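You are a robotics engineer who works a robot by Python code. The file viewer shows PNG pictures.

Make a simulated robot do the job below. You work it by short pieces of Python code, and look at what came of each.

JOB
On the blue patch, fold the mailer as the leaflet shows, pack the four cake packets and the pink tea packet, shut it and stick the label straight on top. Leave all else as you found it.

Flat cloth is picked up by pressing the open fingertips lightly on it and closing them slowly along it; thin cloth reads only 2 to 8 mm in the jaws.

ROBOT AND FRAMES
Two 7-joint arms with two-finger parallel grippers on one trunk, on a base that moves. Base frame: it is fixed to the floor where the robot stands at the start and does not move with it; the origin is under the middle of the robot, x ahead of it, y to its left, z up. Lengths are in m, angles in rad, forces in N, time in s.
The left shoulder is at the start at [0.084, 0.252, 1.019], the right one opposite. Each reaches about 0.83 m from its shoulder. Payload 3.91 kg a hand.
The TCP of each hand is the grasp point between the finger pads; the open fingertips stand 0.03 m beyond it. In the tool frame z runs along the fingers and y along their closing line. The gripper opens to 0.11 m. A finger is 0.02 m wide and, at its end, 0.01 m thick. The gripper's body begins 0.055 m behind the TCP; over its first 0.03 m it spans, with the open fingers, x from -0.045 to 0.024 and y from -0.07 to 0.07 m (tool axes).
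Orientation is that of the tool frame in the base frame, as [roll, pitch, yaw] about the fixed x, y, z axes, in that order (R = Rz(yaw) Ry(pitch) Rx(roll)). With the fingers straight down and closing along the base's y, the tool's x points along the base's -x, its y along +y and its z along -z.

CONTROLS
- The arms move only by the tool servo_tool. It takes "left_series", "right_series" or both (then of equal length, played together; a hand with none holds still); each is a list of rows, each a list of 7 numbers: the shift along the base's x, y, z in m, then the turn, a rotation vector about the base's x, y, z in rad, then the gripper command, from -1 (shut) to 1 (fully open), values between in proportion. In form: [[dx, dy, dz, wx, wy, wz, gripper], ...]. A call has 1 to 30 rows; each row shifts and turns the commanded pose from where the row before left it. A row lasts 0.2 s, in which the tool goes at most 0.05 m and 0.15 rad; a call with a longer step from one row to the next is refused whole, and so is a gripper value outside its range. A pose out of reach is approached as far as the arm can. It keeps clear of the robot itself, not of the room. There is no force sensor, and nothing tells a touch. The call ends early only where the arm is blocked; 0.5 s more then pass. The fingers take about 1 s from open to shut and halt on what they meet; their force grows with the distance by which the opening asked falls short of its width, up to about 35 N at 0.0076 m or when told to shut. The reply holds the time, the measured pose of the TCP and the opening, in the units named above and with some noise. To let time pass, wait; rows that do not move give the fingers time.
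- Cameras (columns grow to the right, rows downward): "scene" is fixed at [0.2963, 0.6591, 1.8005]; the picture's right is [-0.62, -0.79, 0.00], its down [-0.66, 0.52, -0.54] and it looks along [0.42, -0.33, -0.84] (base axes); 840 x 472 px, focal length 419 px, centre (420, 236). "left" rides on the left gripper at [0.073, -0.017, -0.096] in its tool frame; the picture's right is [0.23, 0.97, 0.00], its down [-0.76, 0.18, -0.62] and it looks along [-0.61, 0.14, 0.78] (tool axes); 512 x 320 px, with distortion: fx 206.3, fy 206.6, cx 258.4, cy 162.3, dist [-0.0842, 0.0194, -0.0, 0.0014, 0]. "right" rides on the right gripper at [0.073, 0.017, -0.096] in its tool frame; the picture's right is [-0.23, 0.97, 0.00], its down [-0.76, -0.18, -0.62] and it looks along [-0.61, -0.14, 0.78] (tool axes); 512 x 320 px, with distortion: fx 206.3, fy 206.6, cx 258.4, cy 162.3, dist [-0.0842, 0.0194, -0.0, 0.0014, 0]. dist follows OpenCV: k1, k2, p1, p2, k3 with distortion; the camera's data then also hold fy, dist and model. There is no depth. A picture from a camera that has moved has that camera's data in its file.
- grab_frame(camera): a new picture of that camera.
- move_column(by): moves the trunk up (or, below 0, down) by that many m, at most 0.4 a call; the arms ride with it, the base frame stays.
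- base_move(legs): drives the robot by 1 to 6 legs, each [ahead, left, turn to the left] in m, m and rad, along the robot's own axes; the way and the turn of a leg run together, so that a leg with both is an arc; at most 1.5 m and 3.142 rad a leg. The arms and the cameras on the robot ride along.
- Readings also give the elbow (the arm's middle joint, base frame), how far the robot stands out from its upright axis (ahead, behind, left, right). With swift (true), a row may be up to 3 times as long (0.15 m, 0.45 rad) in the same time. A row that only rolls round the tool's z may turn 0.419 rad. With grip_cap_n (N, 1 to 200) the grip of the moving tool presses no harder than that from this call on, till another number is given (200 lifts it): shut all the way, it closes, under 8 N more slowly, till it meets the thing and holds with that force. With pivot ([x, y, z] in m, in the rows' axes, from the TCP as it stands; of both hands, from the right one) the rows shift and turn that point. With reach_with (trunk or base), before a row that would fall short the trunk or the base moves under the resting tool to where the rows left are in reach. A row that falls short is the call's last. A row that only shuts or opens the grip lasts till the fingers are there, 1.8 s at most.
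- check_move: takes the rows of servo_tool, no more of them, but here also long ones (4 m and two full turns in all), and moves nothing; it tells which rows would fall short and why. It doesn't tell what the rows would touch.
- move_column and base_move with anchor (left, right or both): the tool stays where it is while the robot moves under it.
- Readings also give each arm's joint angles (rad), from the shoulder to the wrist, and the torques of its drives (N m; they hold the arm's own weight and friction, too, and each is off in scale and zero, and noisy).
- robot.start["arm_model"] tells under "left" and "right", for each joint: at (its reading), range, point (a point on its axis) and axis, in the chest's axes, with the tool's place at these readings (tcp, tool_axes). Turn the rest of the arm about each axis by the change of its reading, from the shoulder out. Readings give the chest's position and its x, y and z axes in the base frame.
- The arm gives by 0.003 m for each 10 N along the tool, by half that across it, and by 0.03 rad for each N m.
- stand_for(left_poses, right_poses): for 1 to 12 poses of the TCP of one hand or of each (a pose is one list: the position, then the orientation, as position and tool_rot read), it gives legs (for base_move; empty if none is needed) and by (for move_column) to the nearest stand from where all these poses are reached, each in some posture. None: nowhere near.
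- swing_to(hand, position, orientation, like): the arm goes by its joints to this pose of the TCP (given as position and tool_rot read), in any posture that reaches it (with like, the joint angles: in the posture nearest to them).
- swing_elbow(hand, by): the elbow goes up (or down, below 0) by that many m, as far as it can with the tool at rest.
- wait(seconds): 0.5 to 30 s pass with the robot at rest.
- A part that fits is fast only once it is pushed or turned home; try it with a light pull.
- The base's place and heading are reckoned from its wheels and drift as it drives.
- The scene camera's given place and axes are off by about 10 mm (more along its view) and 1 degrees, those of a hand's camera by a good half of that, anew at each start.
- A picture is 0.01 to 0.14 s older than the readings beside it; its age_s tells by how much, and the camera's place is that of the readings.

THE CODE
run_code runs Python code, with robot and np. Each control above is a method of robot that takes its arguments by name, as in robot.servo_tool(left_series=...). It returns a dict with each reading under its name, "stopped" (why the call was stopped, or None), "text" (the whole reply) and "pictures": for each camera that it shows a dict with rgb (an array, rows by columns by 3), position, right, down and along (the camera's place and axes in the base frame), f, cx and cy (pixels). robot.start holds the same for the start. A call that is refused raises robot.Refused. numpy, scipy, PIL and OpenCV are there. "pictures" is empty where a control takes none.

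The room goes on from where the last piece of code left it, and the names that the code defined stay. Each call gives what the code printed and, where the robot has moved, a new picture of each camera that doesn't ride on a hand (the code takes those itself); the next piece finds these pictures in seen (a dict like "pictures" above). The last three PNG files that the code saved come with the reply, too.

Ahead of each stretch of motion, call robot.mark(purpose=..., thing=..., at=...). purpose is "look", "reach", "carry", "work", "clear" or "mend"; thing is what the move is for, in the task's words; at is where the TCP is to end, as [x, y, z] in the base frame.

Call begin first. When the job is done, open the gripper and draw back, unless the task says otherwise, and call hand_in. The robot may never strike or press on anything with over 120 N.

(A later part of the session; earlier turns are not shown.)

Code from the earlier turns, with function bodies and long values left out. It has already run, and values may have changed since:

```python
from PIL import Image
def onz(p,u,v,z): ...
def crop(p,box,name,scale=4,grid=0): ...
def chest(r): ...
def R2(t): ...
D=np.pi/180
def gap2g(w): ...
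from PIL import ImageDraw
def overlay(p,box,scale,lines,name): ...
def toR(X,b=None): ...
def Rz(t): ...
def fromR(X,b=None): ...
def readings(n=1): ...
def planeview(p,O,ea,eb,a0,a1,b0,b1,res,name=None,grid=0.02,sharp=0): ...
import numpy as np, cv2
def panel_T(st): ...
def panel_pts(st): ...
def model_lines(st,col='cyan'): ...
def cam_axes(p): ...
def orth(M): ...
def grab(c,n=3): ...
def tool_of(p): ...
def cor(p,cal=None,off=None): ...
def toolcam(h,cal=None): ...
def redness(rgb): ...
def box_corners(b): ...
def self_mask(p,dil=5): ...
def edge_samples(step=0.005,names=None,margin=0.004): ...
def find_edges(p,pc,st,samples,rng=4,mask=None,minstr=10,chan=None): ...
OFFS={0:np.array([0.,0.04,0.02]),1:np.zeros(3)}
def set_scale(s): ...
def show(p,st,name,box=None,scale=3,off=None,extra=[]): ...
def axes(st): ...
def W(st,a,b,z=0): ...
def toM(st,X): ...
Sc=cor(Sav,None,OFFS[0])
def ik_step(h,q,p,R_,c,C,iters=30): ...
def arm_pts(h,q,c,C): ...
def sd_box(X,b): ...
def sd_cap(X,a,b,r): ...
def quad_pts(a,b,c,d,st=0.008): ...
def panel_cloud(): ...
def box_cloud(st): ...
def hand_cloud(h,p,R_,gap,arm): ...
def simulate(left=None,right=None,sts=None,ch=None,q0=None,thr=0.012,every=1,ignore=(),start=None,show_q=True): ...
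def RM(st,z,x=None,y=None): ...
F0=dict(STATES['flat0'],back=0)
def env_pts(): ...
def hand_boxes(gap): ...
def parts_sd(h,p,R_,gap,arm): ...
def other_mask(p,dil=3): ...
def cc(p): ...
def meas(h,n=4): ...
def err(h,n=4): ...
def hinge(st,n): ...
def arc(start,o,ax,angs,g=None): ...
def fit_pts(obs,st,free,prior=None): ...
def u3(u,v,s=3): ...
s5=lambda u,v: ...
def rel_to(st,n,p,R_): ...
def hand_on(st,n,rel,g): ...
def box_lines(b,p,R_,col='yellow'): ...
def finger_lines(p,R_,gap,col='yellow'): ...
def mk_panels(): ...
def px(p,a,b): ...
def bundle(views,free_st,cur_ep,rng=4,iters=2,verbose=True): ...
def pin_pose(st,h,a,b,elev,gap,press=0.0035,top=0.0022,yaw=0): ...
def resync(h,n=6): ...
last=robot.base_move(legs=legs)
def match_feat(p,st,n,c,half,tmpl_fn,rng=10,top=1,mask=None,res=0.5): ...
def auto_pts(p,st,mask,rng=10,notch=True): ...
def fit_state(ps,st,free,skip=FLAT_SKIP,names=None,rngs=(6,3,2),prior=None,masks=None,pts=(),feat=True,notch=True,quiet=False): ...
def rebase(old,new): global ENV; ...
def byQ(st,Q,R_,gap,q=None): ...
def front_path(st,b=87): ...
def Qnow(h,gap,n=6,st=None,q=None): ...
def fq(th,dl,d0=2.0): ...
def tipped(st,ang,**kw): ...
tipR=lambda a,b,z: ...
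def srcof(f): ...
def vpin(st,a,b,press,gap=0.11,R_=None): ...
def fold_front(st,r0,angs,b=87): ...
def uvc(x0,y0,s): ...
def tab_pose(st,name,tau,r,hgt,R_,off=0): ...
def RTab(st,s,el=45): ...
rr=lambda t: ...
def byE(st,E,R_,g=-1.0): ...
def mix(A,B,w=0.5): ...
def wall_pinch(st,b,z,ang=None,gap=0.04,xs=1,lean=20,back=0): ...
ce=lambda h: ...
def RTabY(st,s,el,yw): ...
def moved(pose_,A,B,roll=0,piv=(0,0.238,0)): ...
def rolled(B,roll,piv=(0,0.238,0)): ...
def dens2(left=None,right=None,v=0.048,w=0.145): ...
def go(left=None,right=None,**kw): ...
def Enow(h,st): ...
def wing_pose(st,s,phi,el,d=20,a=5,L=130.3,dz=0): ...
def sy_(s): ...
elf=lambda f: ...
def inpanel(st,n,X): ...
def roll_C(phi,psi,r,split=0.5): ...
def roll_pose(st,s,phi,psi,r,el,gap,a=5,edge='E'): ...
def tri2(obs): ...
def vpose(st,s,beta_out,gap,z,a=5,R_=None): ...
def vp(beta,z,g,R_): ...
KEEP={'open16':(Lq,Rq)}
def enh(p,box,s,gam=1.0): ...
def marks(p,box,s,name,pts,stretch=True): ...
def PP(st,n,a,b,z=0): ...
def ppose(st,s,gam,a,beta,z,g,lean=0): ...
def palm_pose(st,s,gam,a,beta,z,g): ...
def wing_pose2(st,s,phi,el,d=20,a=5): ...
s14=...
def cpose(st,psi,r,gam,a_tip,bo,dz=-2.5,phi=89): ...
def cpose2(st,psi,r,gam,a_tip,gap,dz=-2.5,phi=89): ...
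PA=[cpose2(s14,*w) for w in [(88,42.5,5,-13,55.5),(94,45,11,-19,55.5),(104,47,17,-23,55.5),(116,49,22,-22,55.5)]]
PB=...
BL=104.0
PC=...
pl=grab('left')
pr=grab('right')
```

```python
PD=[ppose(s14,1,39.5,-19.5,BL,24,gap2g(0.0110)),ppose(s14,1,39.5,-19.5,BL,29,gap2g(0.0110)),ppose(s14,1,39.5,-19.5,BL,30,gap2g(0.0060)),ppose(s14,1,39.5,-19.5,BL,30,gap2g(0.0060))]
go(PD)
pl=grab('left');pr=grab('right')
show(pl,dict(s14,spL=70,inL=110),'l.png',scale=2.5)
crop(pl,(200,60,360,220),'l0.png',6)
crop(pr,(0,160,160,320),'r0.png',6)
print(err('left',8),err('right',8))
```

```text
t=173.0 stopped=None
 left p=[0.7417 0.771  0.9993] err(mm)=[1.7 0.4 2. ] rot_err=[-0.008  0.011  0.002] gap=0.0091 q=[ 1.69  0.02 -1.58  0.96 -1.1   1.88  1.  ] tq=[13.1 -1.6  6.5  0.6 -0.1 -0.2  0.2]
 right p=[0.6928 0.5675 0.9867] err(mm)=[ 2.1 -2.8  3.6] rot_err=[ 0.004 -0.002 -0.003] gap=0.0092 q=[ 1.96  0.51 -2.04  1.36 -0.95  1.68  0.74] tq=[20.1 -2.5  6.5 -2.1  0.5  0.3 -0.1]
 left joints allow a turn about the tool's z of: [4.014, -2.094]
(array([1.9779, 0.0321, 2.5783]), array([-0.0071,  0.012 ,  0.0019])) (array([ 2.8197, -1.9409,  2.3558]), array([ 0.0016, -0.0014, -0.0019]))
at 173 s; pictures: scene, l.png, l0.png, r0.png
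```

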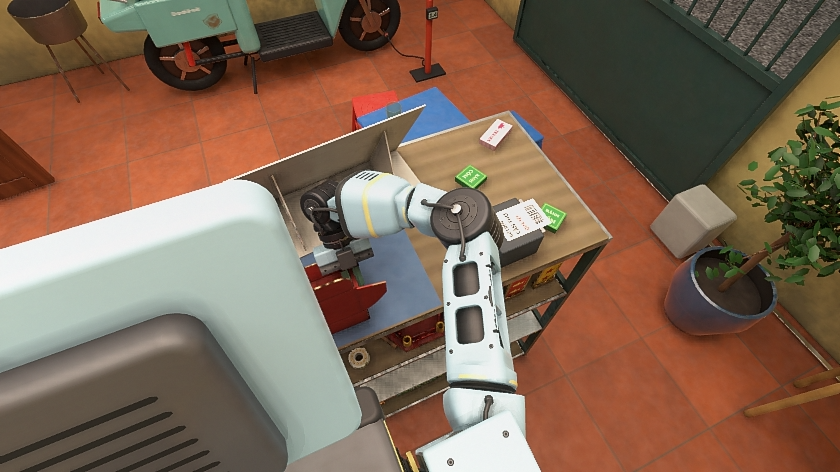

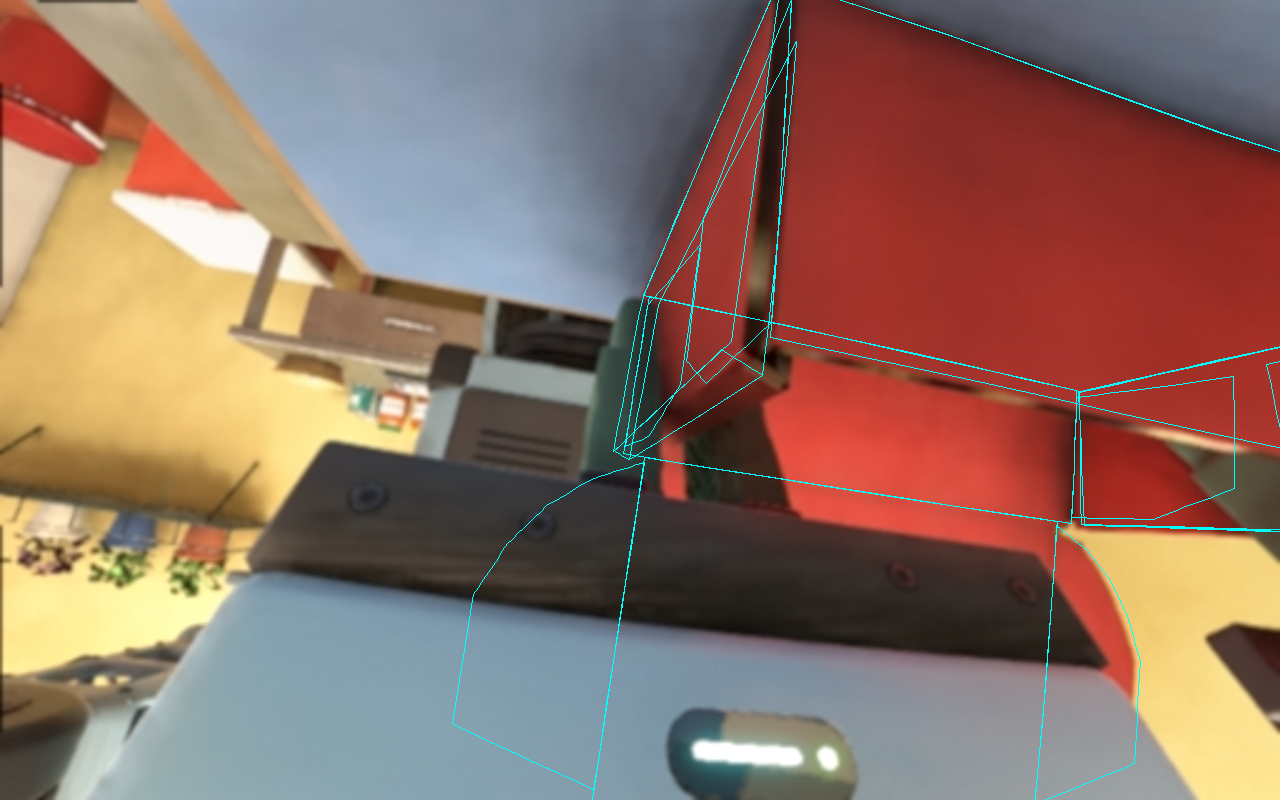

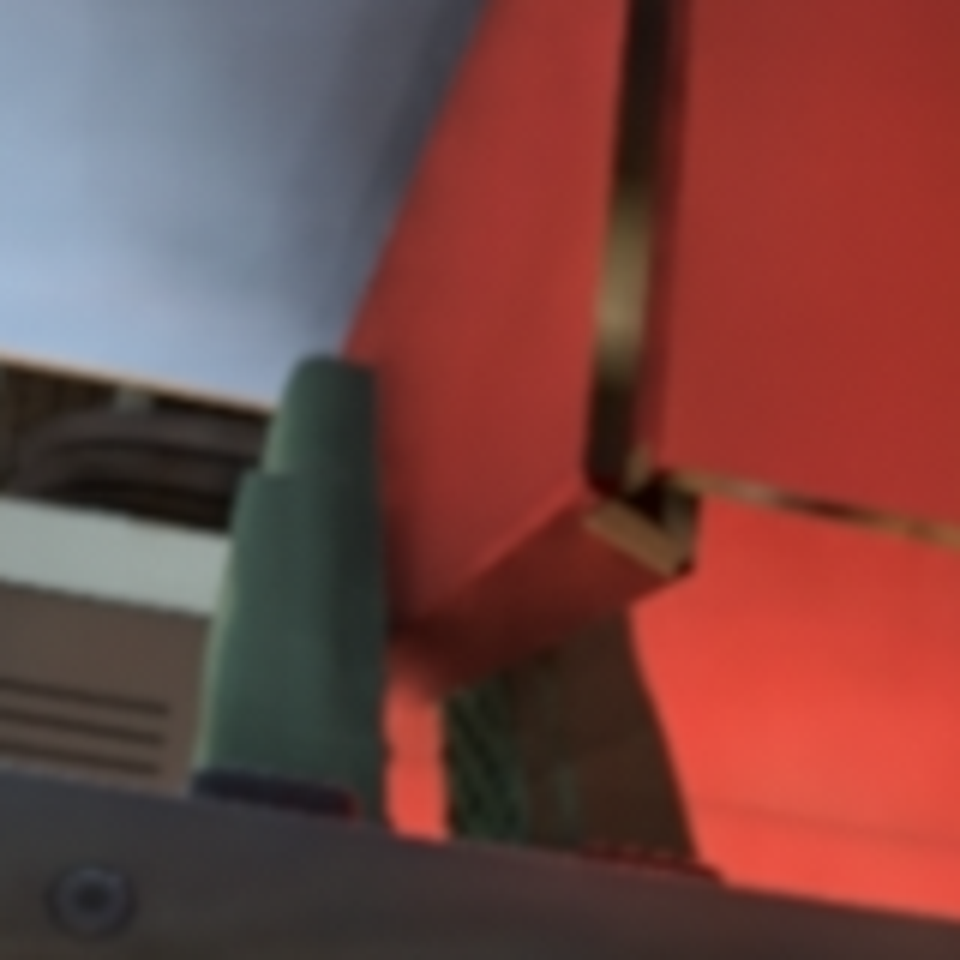

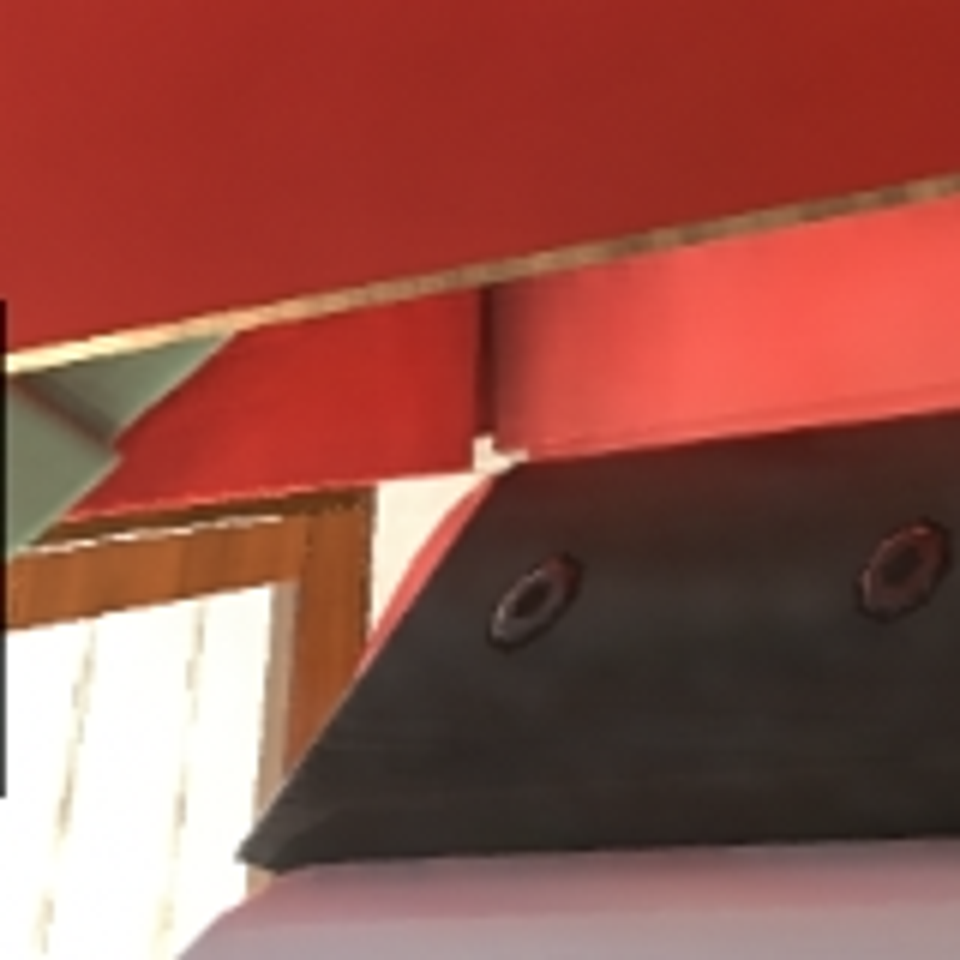

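```python
g_=gap2g(0.0112)
PD=[ppose(s14,1,39.5,-20,BL,z,g_) for z in (30,26,21,16,12)]
go(PD)
pl=grab('left');pr=grab('right')
crop(pl,(200,60,360,220),'l0.png',6)
crop(pr,(0,160,160,320),'r0.png',6)
print(err('left',8),err('right',8))
p_,R_=meas('left',8);print(np.round(toM(s14,p_+R_@np.array([0,0,.03]))*1000,1),np.round(toM(s14,p_+R_@np.array([0.024,0,-.055]))*1000,1))
```

```text
t=174.4 stopped=None
 left p=[0.7403 0.7706 0.9848] err(mm)=[ 0.8 -0.1  5.5] rot_err=[-0.004  0.004  0.005] gap=0.0121 q=[ 1.67  0.01 -1.59  0.94 -1.12  1.86  0.99] tq=[10.6 -0.4  3.5 -0.1 -0.9 -0.4  0.1]
 right p=[0.6926 0.5679 0.9866] err(mm)=[ 1.9 -2.4  3.5] rot_err=[ 0.004 -0.002 -0.002] gap=0.0092 q=[ 1.96  0.51 -2.04  1.36 -0.95  1.68  0.74] tq=[19.7 -2.5  5.4 -2.1  0.2  0.4 -0.1]
 left joints allow a turn about the tool's z of: [4.014, -2.094]
(array([1.667 , 0.8017, 5.0848]), array([-0.0039,  0.0042,  0.0028])) (array([ 1.7413, -1.4663,  3.1802]), array([ 0.0045, -0.0023, -0.0017]))
[-18.6 105.   17.1] [ 54.1 105.4  67.2]
at 174 s; pictures: scene, l0.png, r0.png
```

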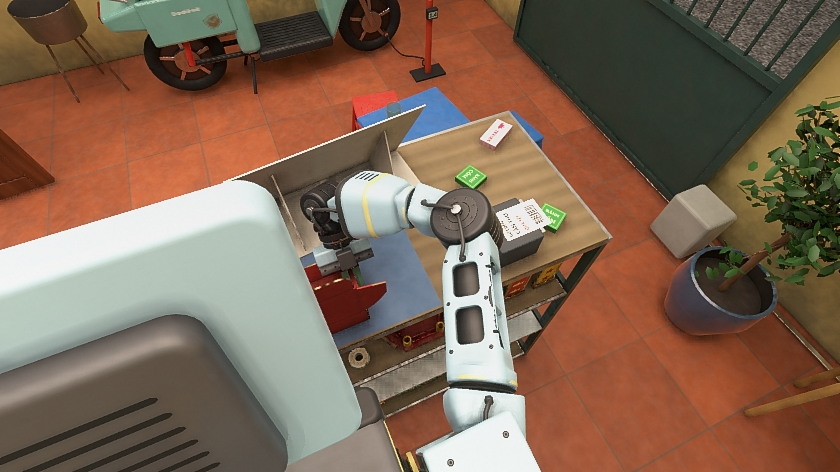

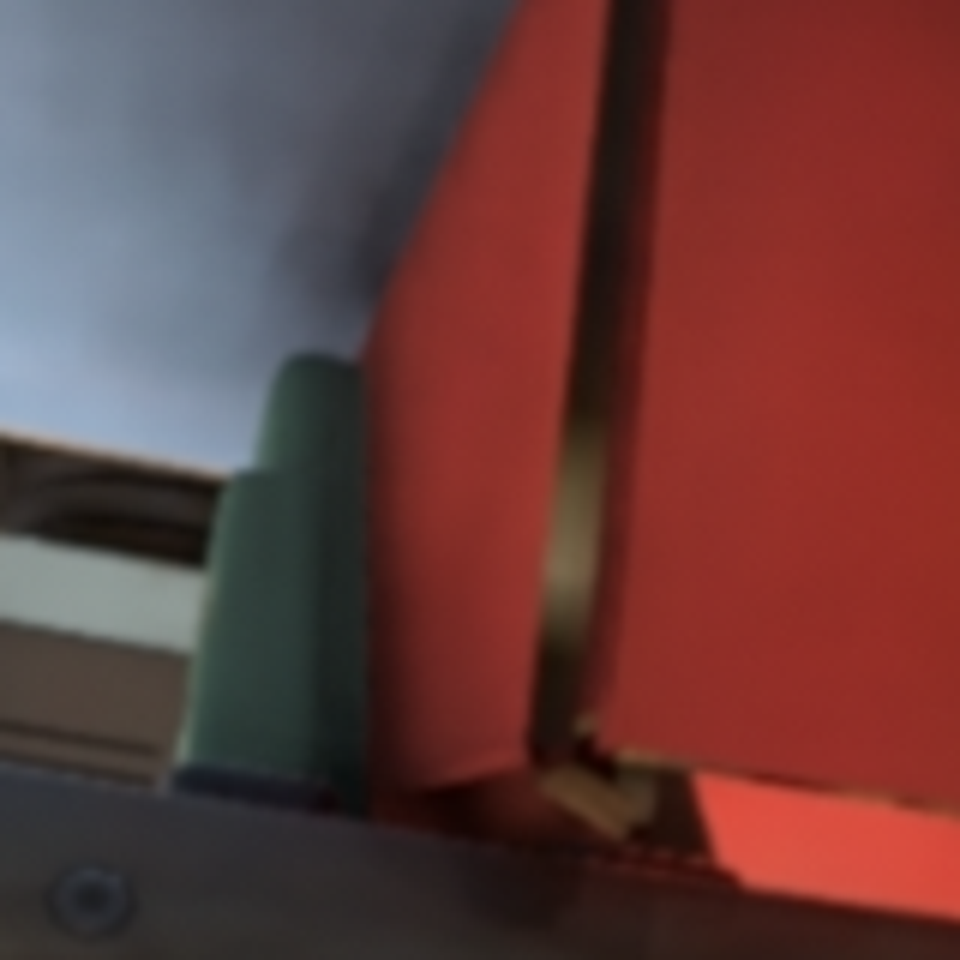

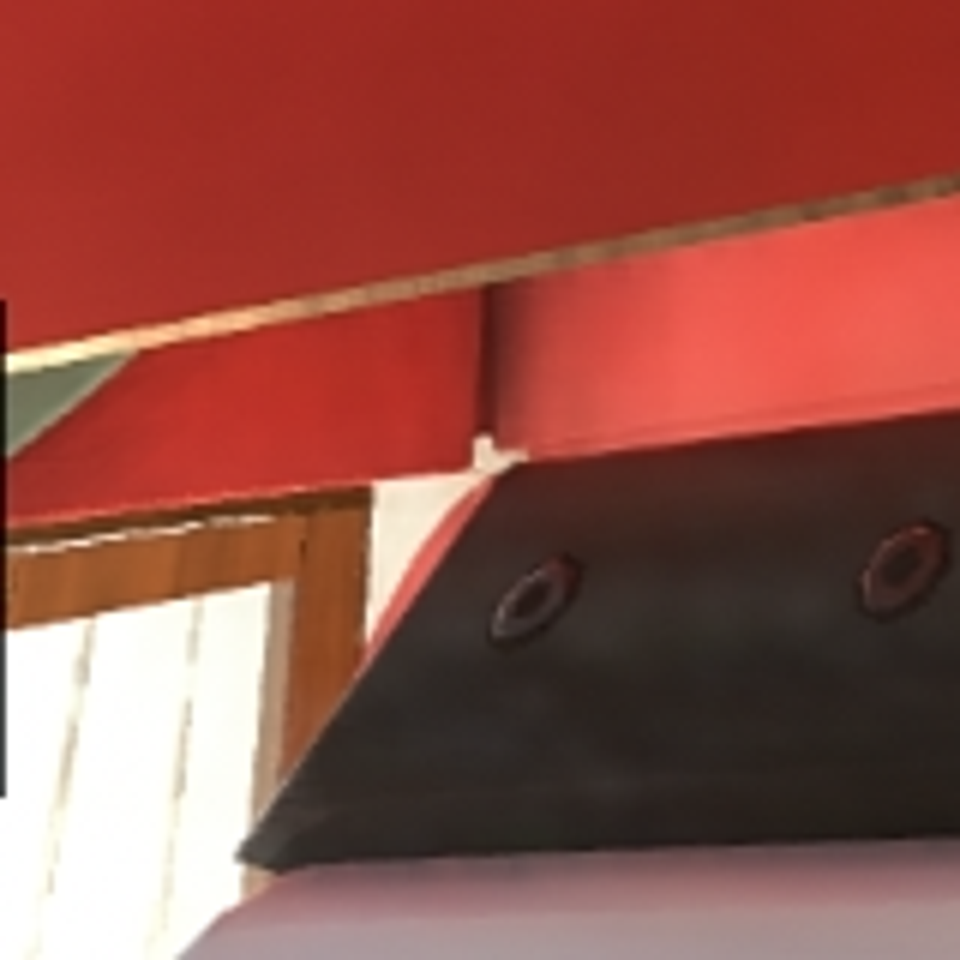

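```python
PD=[ppose(s14,1,39.5,-20.5,BL,z,gap2g(g)) for z,g in [(8,0.0112),(5,0.0112),(4,0.008),(3,0.004),(2,0.004)]]
PD+=[palm_pose(s14,1,g_,52.5,BL,z,gap2g(0.007)) for g_,z in [(40.7,48.5),(42,45.5)]]
go(PD)
def rep():
    global pl,pr
    pl=grab('left');pr=grab('right')
    crop(pl,(200,60,360,220),'l0.png',6)
    crop(pr,(0,160,160,320),'r0.png',6)
    print(err('left',8),err('right',8))
    p_,R_=meas('left',8);print(np.round(toM(s14,p_+R_@np.array([0,0,.03]))*1000,1),np.round(toM(s14,p_+R_@np.array([0.024,0,-.055]))*1000,1))
rep()
```

```text
t=175.9 stopped=None
 left p=[0.7403 0.7727 0.9797] err(mm)=[ 2.   1.7 14.8] rot_err=[-0.013 -0.056 -0.001] gap=0.0094 q=[ 1.67  0.01 -1.6   0.93 -1.14  1.85  0.98] tq=[ 1.2 -1.9 -3.6 -0.7 -1.6 -2.4  0.1]
 right p=[0.6929 0.5692 0.9863] err(mm)=[ 2.2 -1.1  3.2] rot_err=[ 0.003 -0.002 -0.005] gap=0.0092 q=[ 1.95  0.51 -2.04  1.35 -0.94  1.68  0.73] tq=[19.4 -3.   5.8 -1.8  0.8  0.5 -0.2]
 left joints allow a turn about the tool's z of: [4.014, -2.094]
(array([ 3.2559,  0.9094, 14.939 ]), array([-0.0127, -0.0545, -0.0011])) (array([ 0.8868, -1.321 ,  3.9724]), array([ 0.004 ,  0.0006, -0.005 ]))
[-18.  105.7  12.2] [ 54.  105.6  63.5]
at 176 s; pictures: scene, l0.png, r0.png
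```

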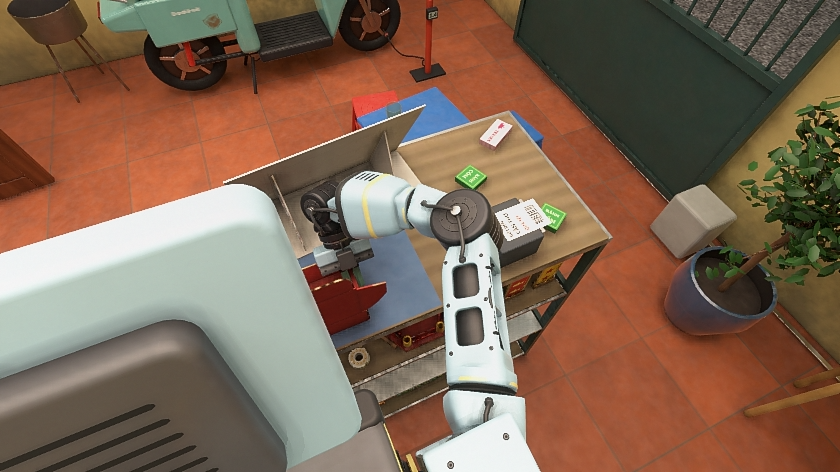

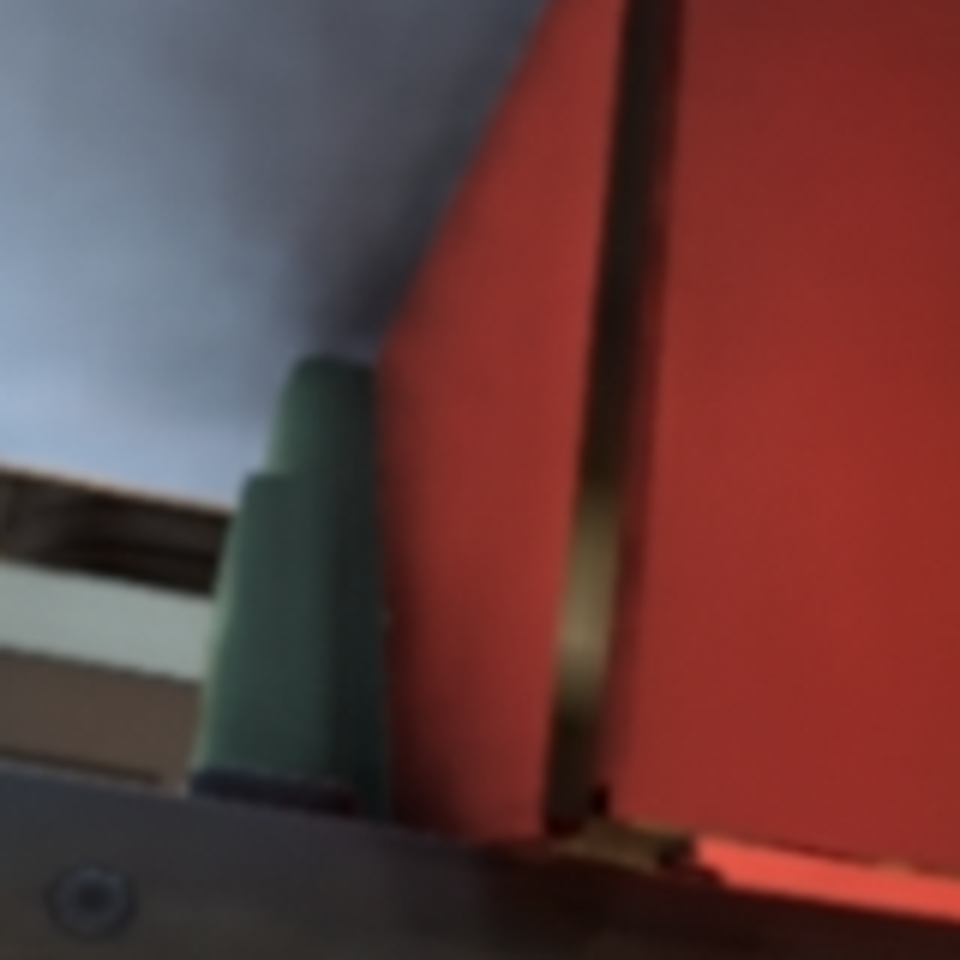

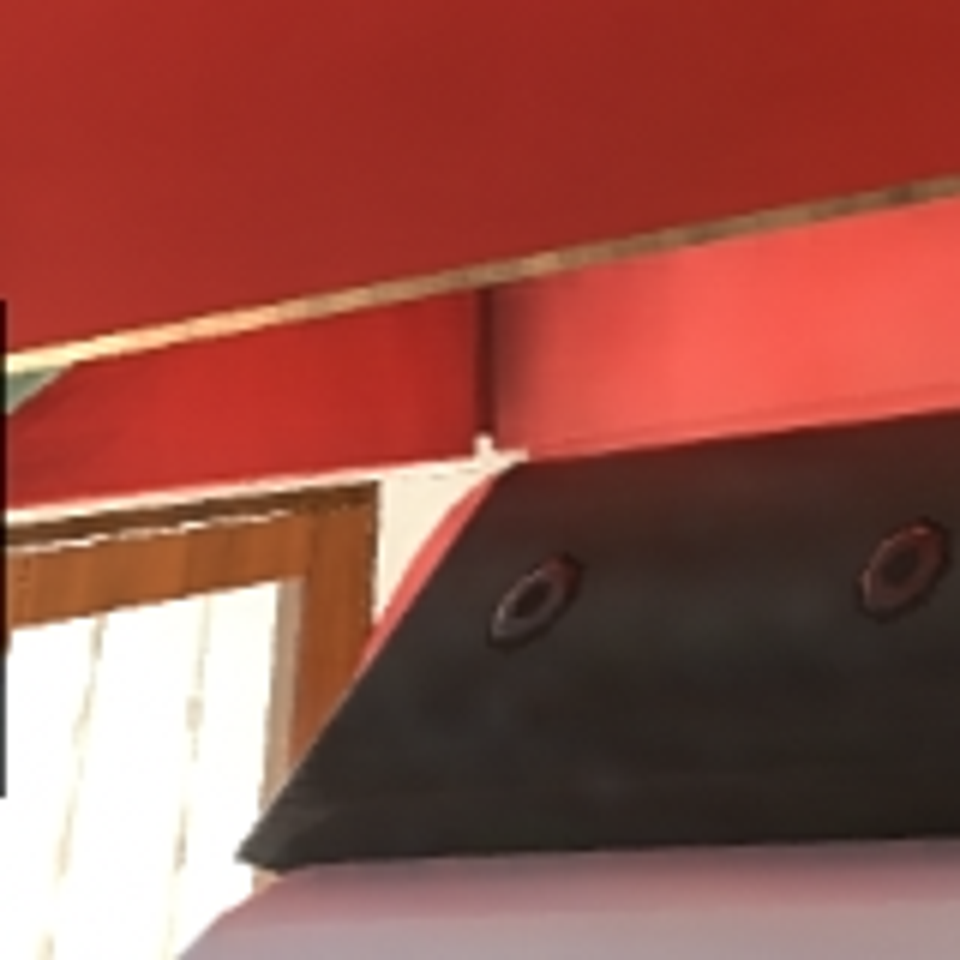

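```python
PD=[palm_pose(s14,1,g_,52.5,BL,z,gap2g(0.007)) for g_,z in [(43.2,42.5),(44.3,40)]]
go(PD);rep()
crop(pl,(200,60,360,220),'l1.png',6)
PD=[palm_pose(s14,1,g_,52.5,BL,z,gap2g(0.018)) for g_,z in [(44.3,40),(43.5,46),(41,55),(39,63),(37,70)]]
go(PD);rep()
```

```text
t=176.7 stopped=None
 left p=[0.7401 0.7727 0.9793] err(mm)=[ 2.7  1.5 17.7] rot_err=[-0.024 -0.083 -0.005] gap=0.0094 q=[ 1.66  0.   -1.6   0.91 -1.14  1.86  0.96] tq=[-0.2 -1.1 -4.8 -1.  -1.8 -2.9  0. ]
 right p=[0.6915 0.5691 0.9867] err(mm)=[ 0.8 -1.2  3.6] rot_err=[ 0.003 -0.002 -0.007] gap=0.0092 q=[ 1.95  0.51 -2.04  1.35 -0.94  1.68  0.73] tq=[19.2 -2.9  6.2 -0.9  0.8  0.6 -0.2]
 left joints allow a turn about the tool's z of: [3.84, -2.269]
(array([ 1.8273,  0.8313, 18.1525]), array([-0.023 , -0.0822, -0.0074])) (array([ 1.5772, -0.5005,  3.1663]), array([ 0.0026, -0.0008, -0.0084]))
[-20.6 105.3  12.4] [ 52.  104.9  62.8]
t=179.0 stopped=None
 left p=[0.7399 0.77   0.9844] err(mm)=[-0.7 -0.4 -0.3] rot_err=[ 0.001 -0.     0.005] gap=0.0185 q=[ 1.68  0.03 -1.59  1.   -1.15  1.82  1.02] tq=[13.4 -1.5  8.3  0.4  0.7  0.2 -0.1]
 right p=[0.6941 0.5678 0.9871] err(mm)=[ 3.4 -2.5  4. ] rot_err=[ 0.003 -0.003  0.001] gap=0.0092 q=[ 1.96  0.51 -2.04  1.36 -0.95  1.68  0.74] tq=[19.6 -2.6  6.  -2.8  0.2  0.2 -0.1]
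 left joints allow a turn about the tool's z of: [4.014, -2.094]
(array([ 0.12  , -0.4745, -0.066 ]), array([ 0.0011, -0.0021,  0.0035])) (array([ 2.2063, -0.4281,  2.9618]), array([ 0.0033, -0.002 ,  0.0013]))
[-17.6 103.5  16.5] [ 52.7 103.7  70. ]
at 179 s; pictures: scene, l1.png, l0.png, r0.png
```

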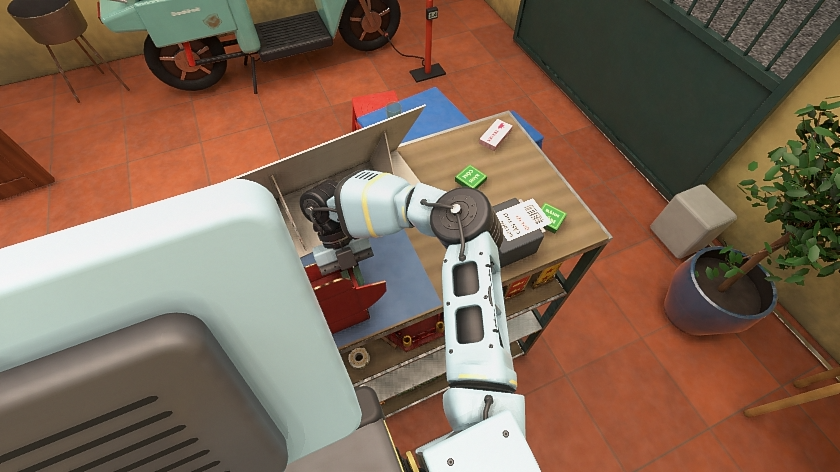

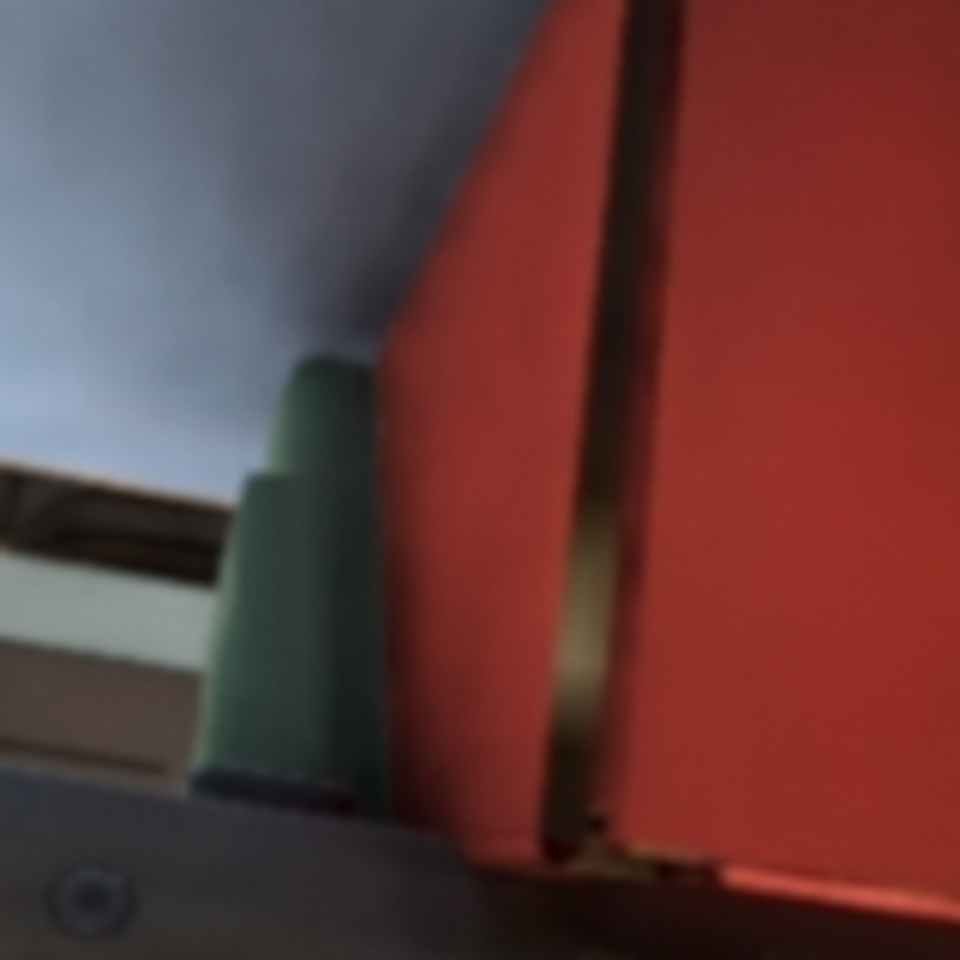

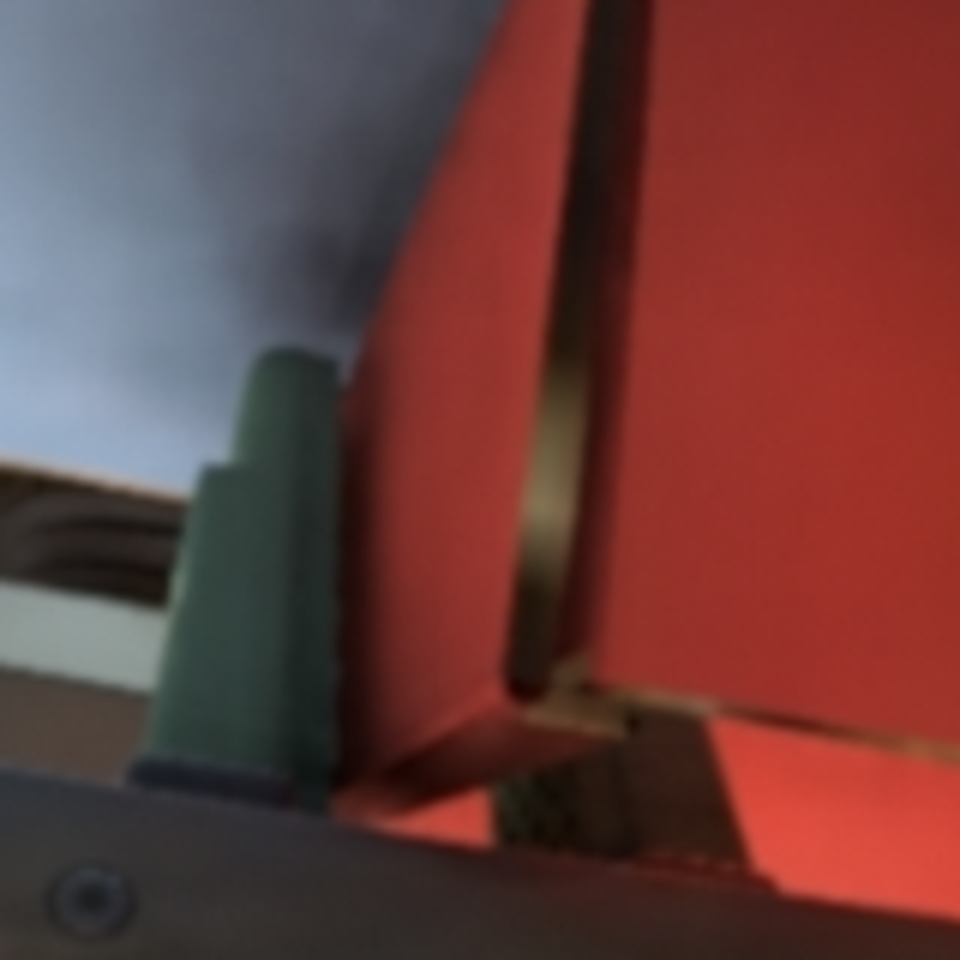

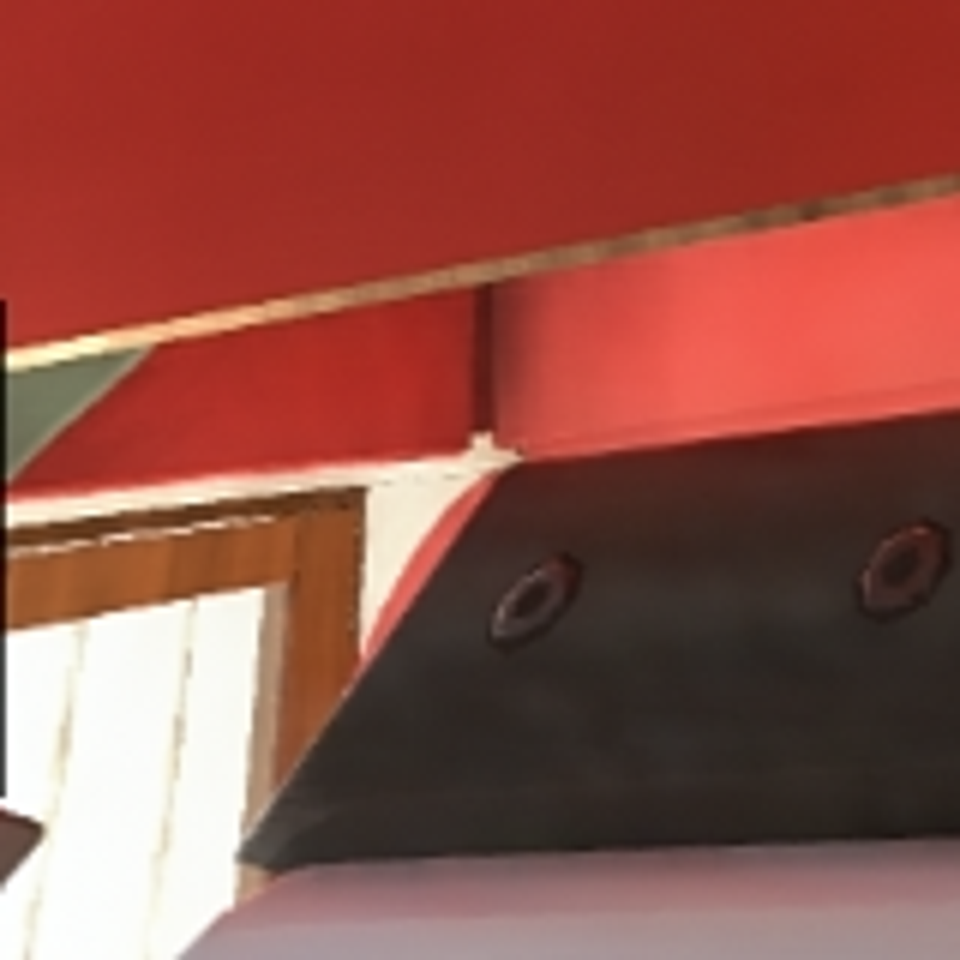

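```python
print(last['stands out'],last['robot x, y, heading'])
c,C=chest(last)
for h in ('left','right'):
    P=arm_pts(h,np.array(last[h+'_joint angles']),c,C)
    print(h,[np.round(toM(F0,p)*1000) for p in P])
print(F0, np.round(toM(F0,np.array([*last['robot x, y, heading'][:2],0]))*1000))
print(list(KEEP.keys()) if isinstance(KEEP,dict) else len(KEEP))
crop(Sc,(0,0,840,472),'s0.png',1.8)
print(robot.start['stands out'],robot.start['chest position'],robot.start['chest axes'])
```

```text
[0.622, 0.28, 0.311, 0.471] [0.3131, 0.8764, -0.233]
left [array([-412.,  495.,  281.]), array([-82., 479., 228.]), array([116., 246., 192.])]
right [array([-406.,   -9.,  281.]), array([-101., -144.,  304.]), array([120.,  43., 196.])]
{'x': np.float64(0.679352028289694), 'y': np.float64(0.5327734628038444), 'z': 0.94, 'yaw': np.float64(-0.2443705547286236), 'back': 0} [-439.  245. -944.]
['open16', 'open26', 'pinch3', 'open17', 'hov', 'press1', 'press2', 'press3', 'press4', 'rel', 'rel2']
[0.438, 0.318, 0.427, 0.504] [0.0677, 0.0012, 1.0302] [[0.8219, 0.0, -0.5696], [0.0, 1.0, 0.0], [0.5696, 0.0, 0.8219]]
at 179 s; pictures: s0.png
```

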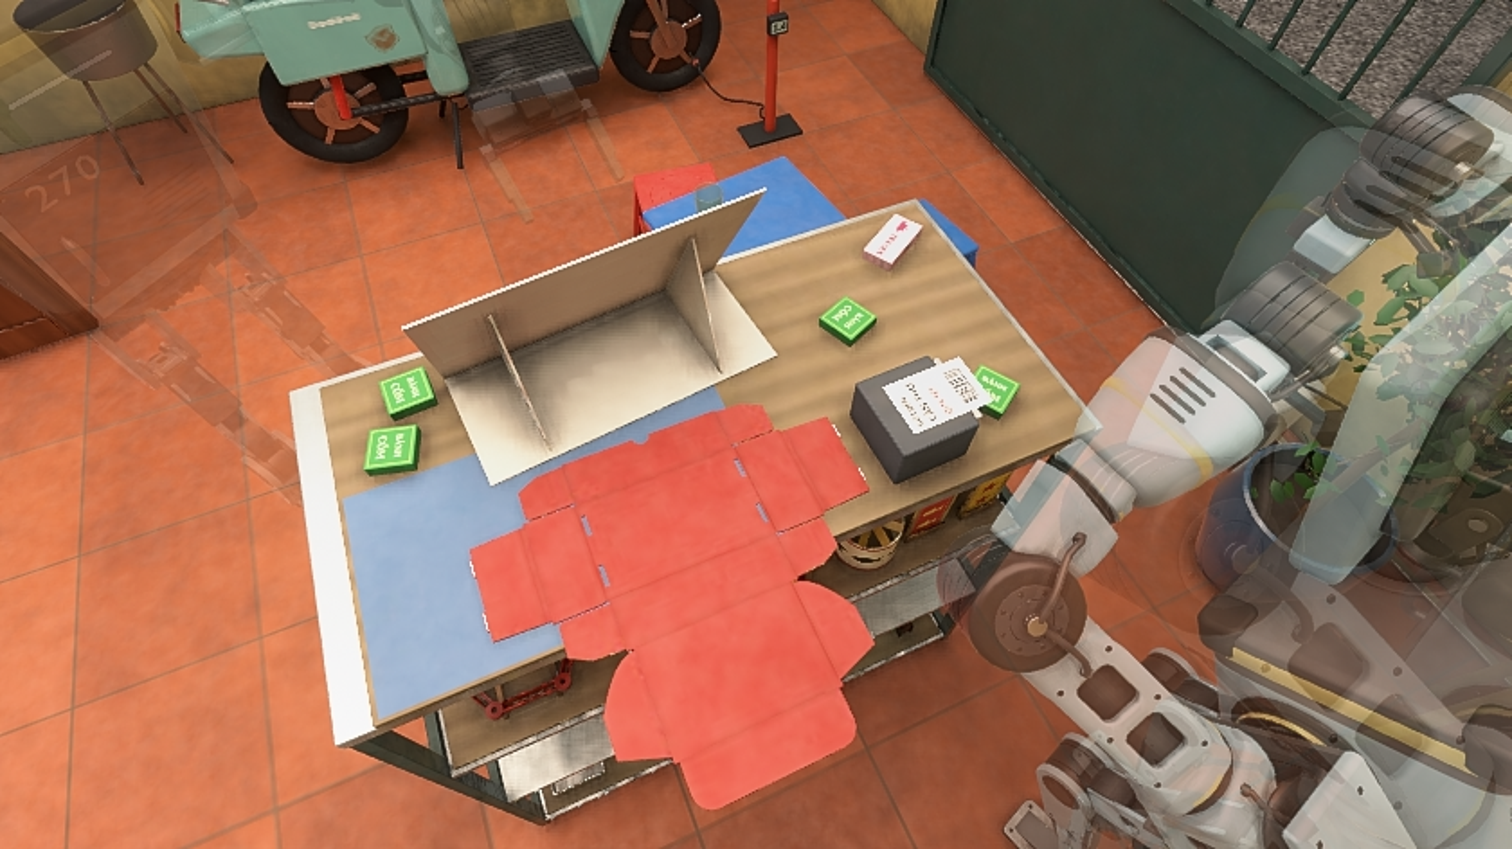

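```python
p0=dict(robot.start['pictures']['scene'],cam='scene')
crop(p0,(480,300,840,472),'s0.png',4,grid=20)
crop(Sc,(160,330,400,472),'s1.png',5,grid=20)
print(OFFS)
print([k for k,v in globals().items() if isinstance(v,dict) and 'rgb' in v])
```

```text
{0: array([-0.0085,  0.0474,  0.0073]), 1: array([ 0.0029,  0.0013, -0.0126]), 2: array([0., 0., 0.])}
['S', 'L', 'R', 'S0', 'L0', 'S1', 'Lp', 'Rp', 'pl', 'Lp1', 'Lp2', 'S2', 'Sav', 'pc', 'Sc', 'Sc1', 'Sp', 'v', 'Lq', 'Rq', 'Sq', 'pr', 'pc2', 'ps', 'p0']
at 179 s; pictures: s0.png, s1.png
```

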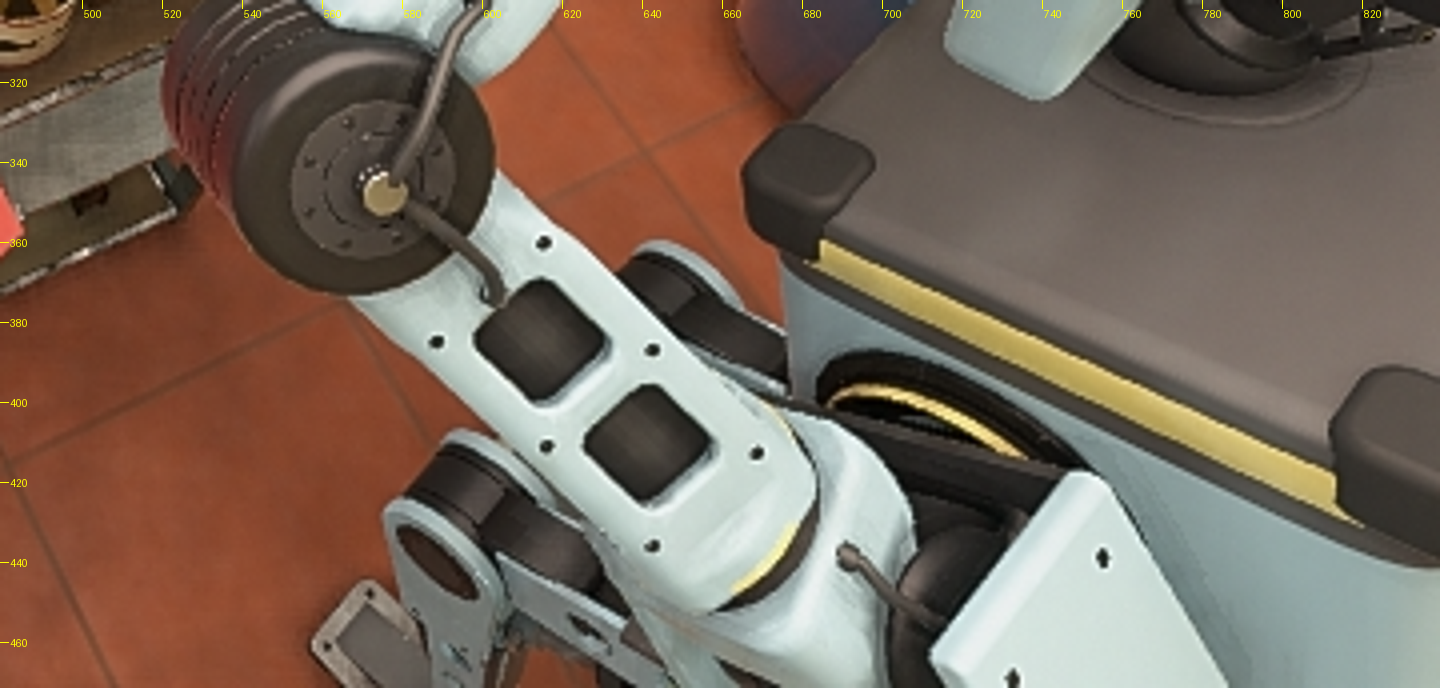

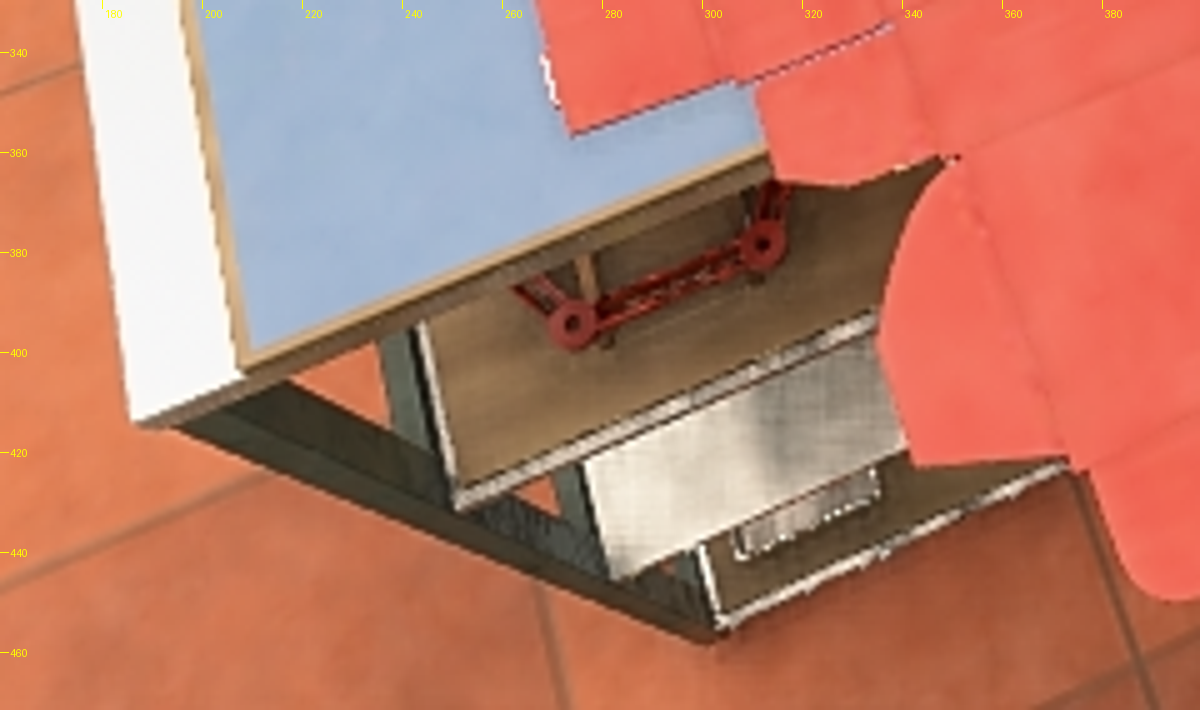

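```python
pc0=cor(p0)
for uv in [(557,460),(571,444)]: print('toe',onz(pc0,*uv,0.02))
for z in (0.3,0.35,0.4,0.45): print('knee',z,onz(pc0,576,429,z),onz(pc0,592,407,z),onz(pc0,640,360,z))
pcS=cor(dict(Sc,cam='scene'),None,OFFS[0])
print('table leg foot',toM(F0,onz(pcS,302,458,0))*1000, toM(F0,onz(cor(p0,None,OFFS[0]),523,352,0))*1000)
```

```text
toe [0.0904 0.1597 0.02  ]
toe [0.0935 0.0765 0.02  ]
knee 0.3 [0.1479 0.1221 0.3   ] [0.159  0.0269 0.3   ] [ 0.1542 -0.2339  0.3   ]
knee 0.35 [0.1535 0.1403 0.35  ] [0.1643 0.0483 0.35  ] [ 0.1596 -0.2038  0.35  ]
knee 0.4 [0.1592 0.1584 0.4   ] [0.1696 0.0696 0.4   ] [ 0.1651 -0.1737  0.4   ]
knee 0.45 [0.1648 0.1766 0.45  ] [0.1748 0.0909 0.45  ] [ 0.1705 -0.1436  0.45  ]
table leg foot [-116.5825  431.1783 -944.2   ] [ -91.3189 -570.129  -944.2   ]
at 179 s; pictures: none, as the robot has not moved
```

```python
names=['L','R','L0','Lp','Rp','Lp1','Lp2','Lq','Rq']
im=Image.new('RGB',(512*3,320*3))
for i,n in enumerate(names):
    I=Image.fromarray(globals()[n]['rgb']);ImageDraw.Draw(I).text((5,5),n,fill='yellow');im.paste(I,((i%3)*512,(i//3)*320))
im.save('m.png')
pcS=cor(dict(Sc,cam='scene'),None,OFFS[0]);O,ea,eb=axes(F0)
planeview(pcS,O+[0,0,0.02],ea,eb,0.17,0.37,0.2,0.36,0.00025,'c12.png')
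planeview(pcS,O+[0,0,0.02],ea,eb,-0.08,0.39,-0.57,-0.26,0.0005,'c34.png')
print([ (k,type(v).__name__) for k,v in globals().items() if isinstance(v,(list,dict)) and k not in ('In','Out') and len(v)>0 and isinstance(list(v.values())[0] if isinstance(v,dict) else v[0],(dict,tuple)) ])
```

```text
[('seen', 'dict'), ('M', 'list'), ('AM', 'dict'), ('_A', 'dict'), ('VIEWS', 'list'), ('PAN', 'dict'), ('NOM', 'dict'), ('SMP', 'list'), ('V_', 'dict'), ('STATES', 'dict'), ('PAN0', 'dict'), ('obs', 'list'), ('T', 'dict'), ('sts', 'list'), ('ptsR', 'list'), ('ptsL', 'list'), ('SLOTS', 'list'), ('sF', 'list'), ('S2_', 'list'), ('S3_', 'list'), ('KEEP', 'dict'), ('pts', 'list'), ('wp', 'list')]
at 179 s; pictures: m.png, c12.png, c34.png
```

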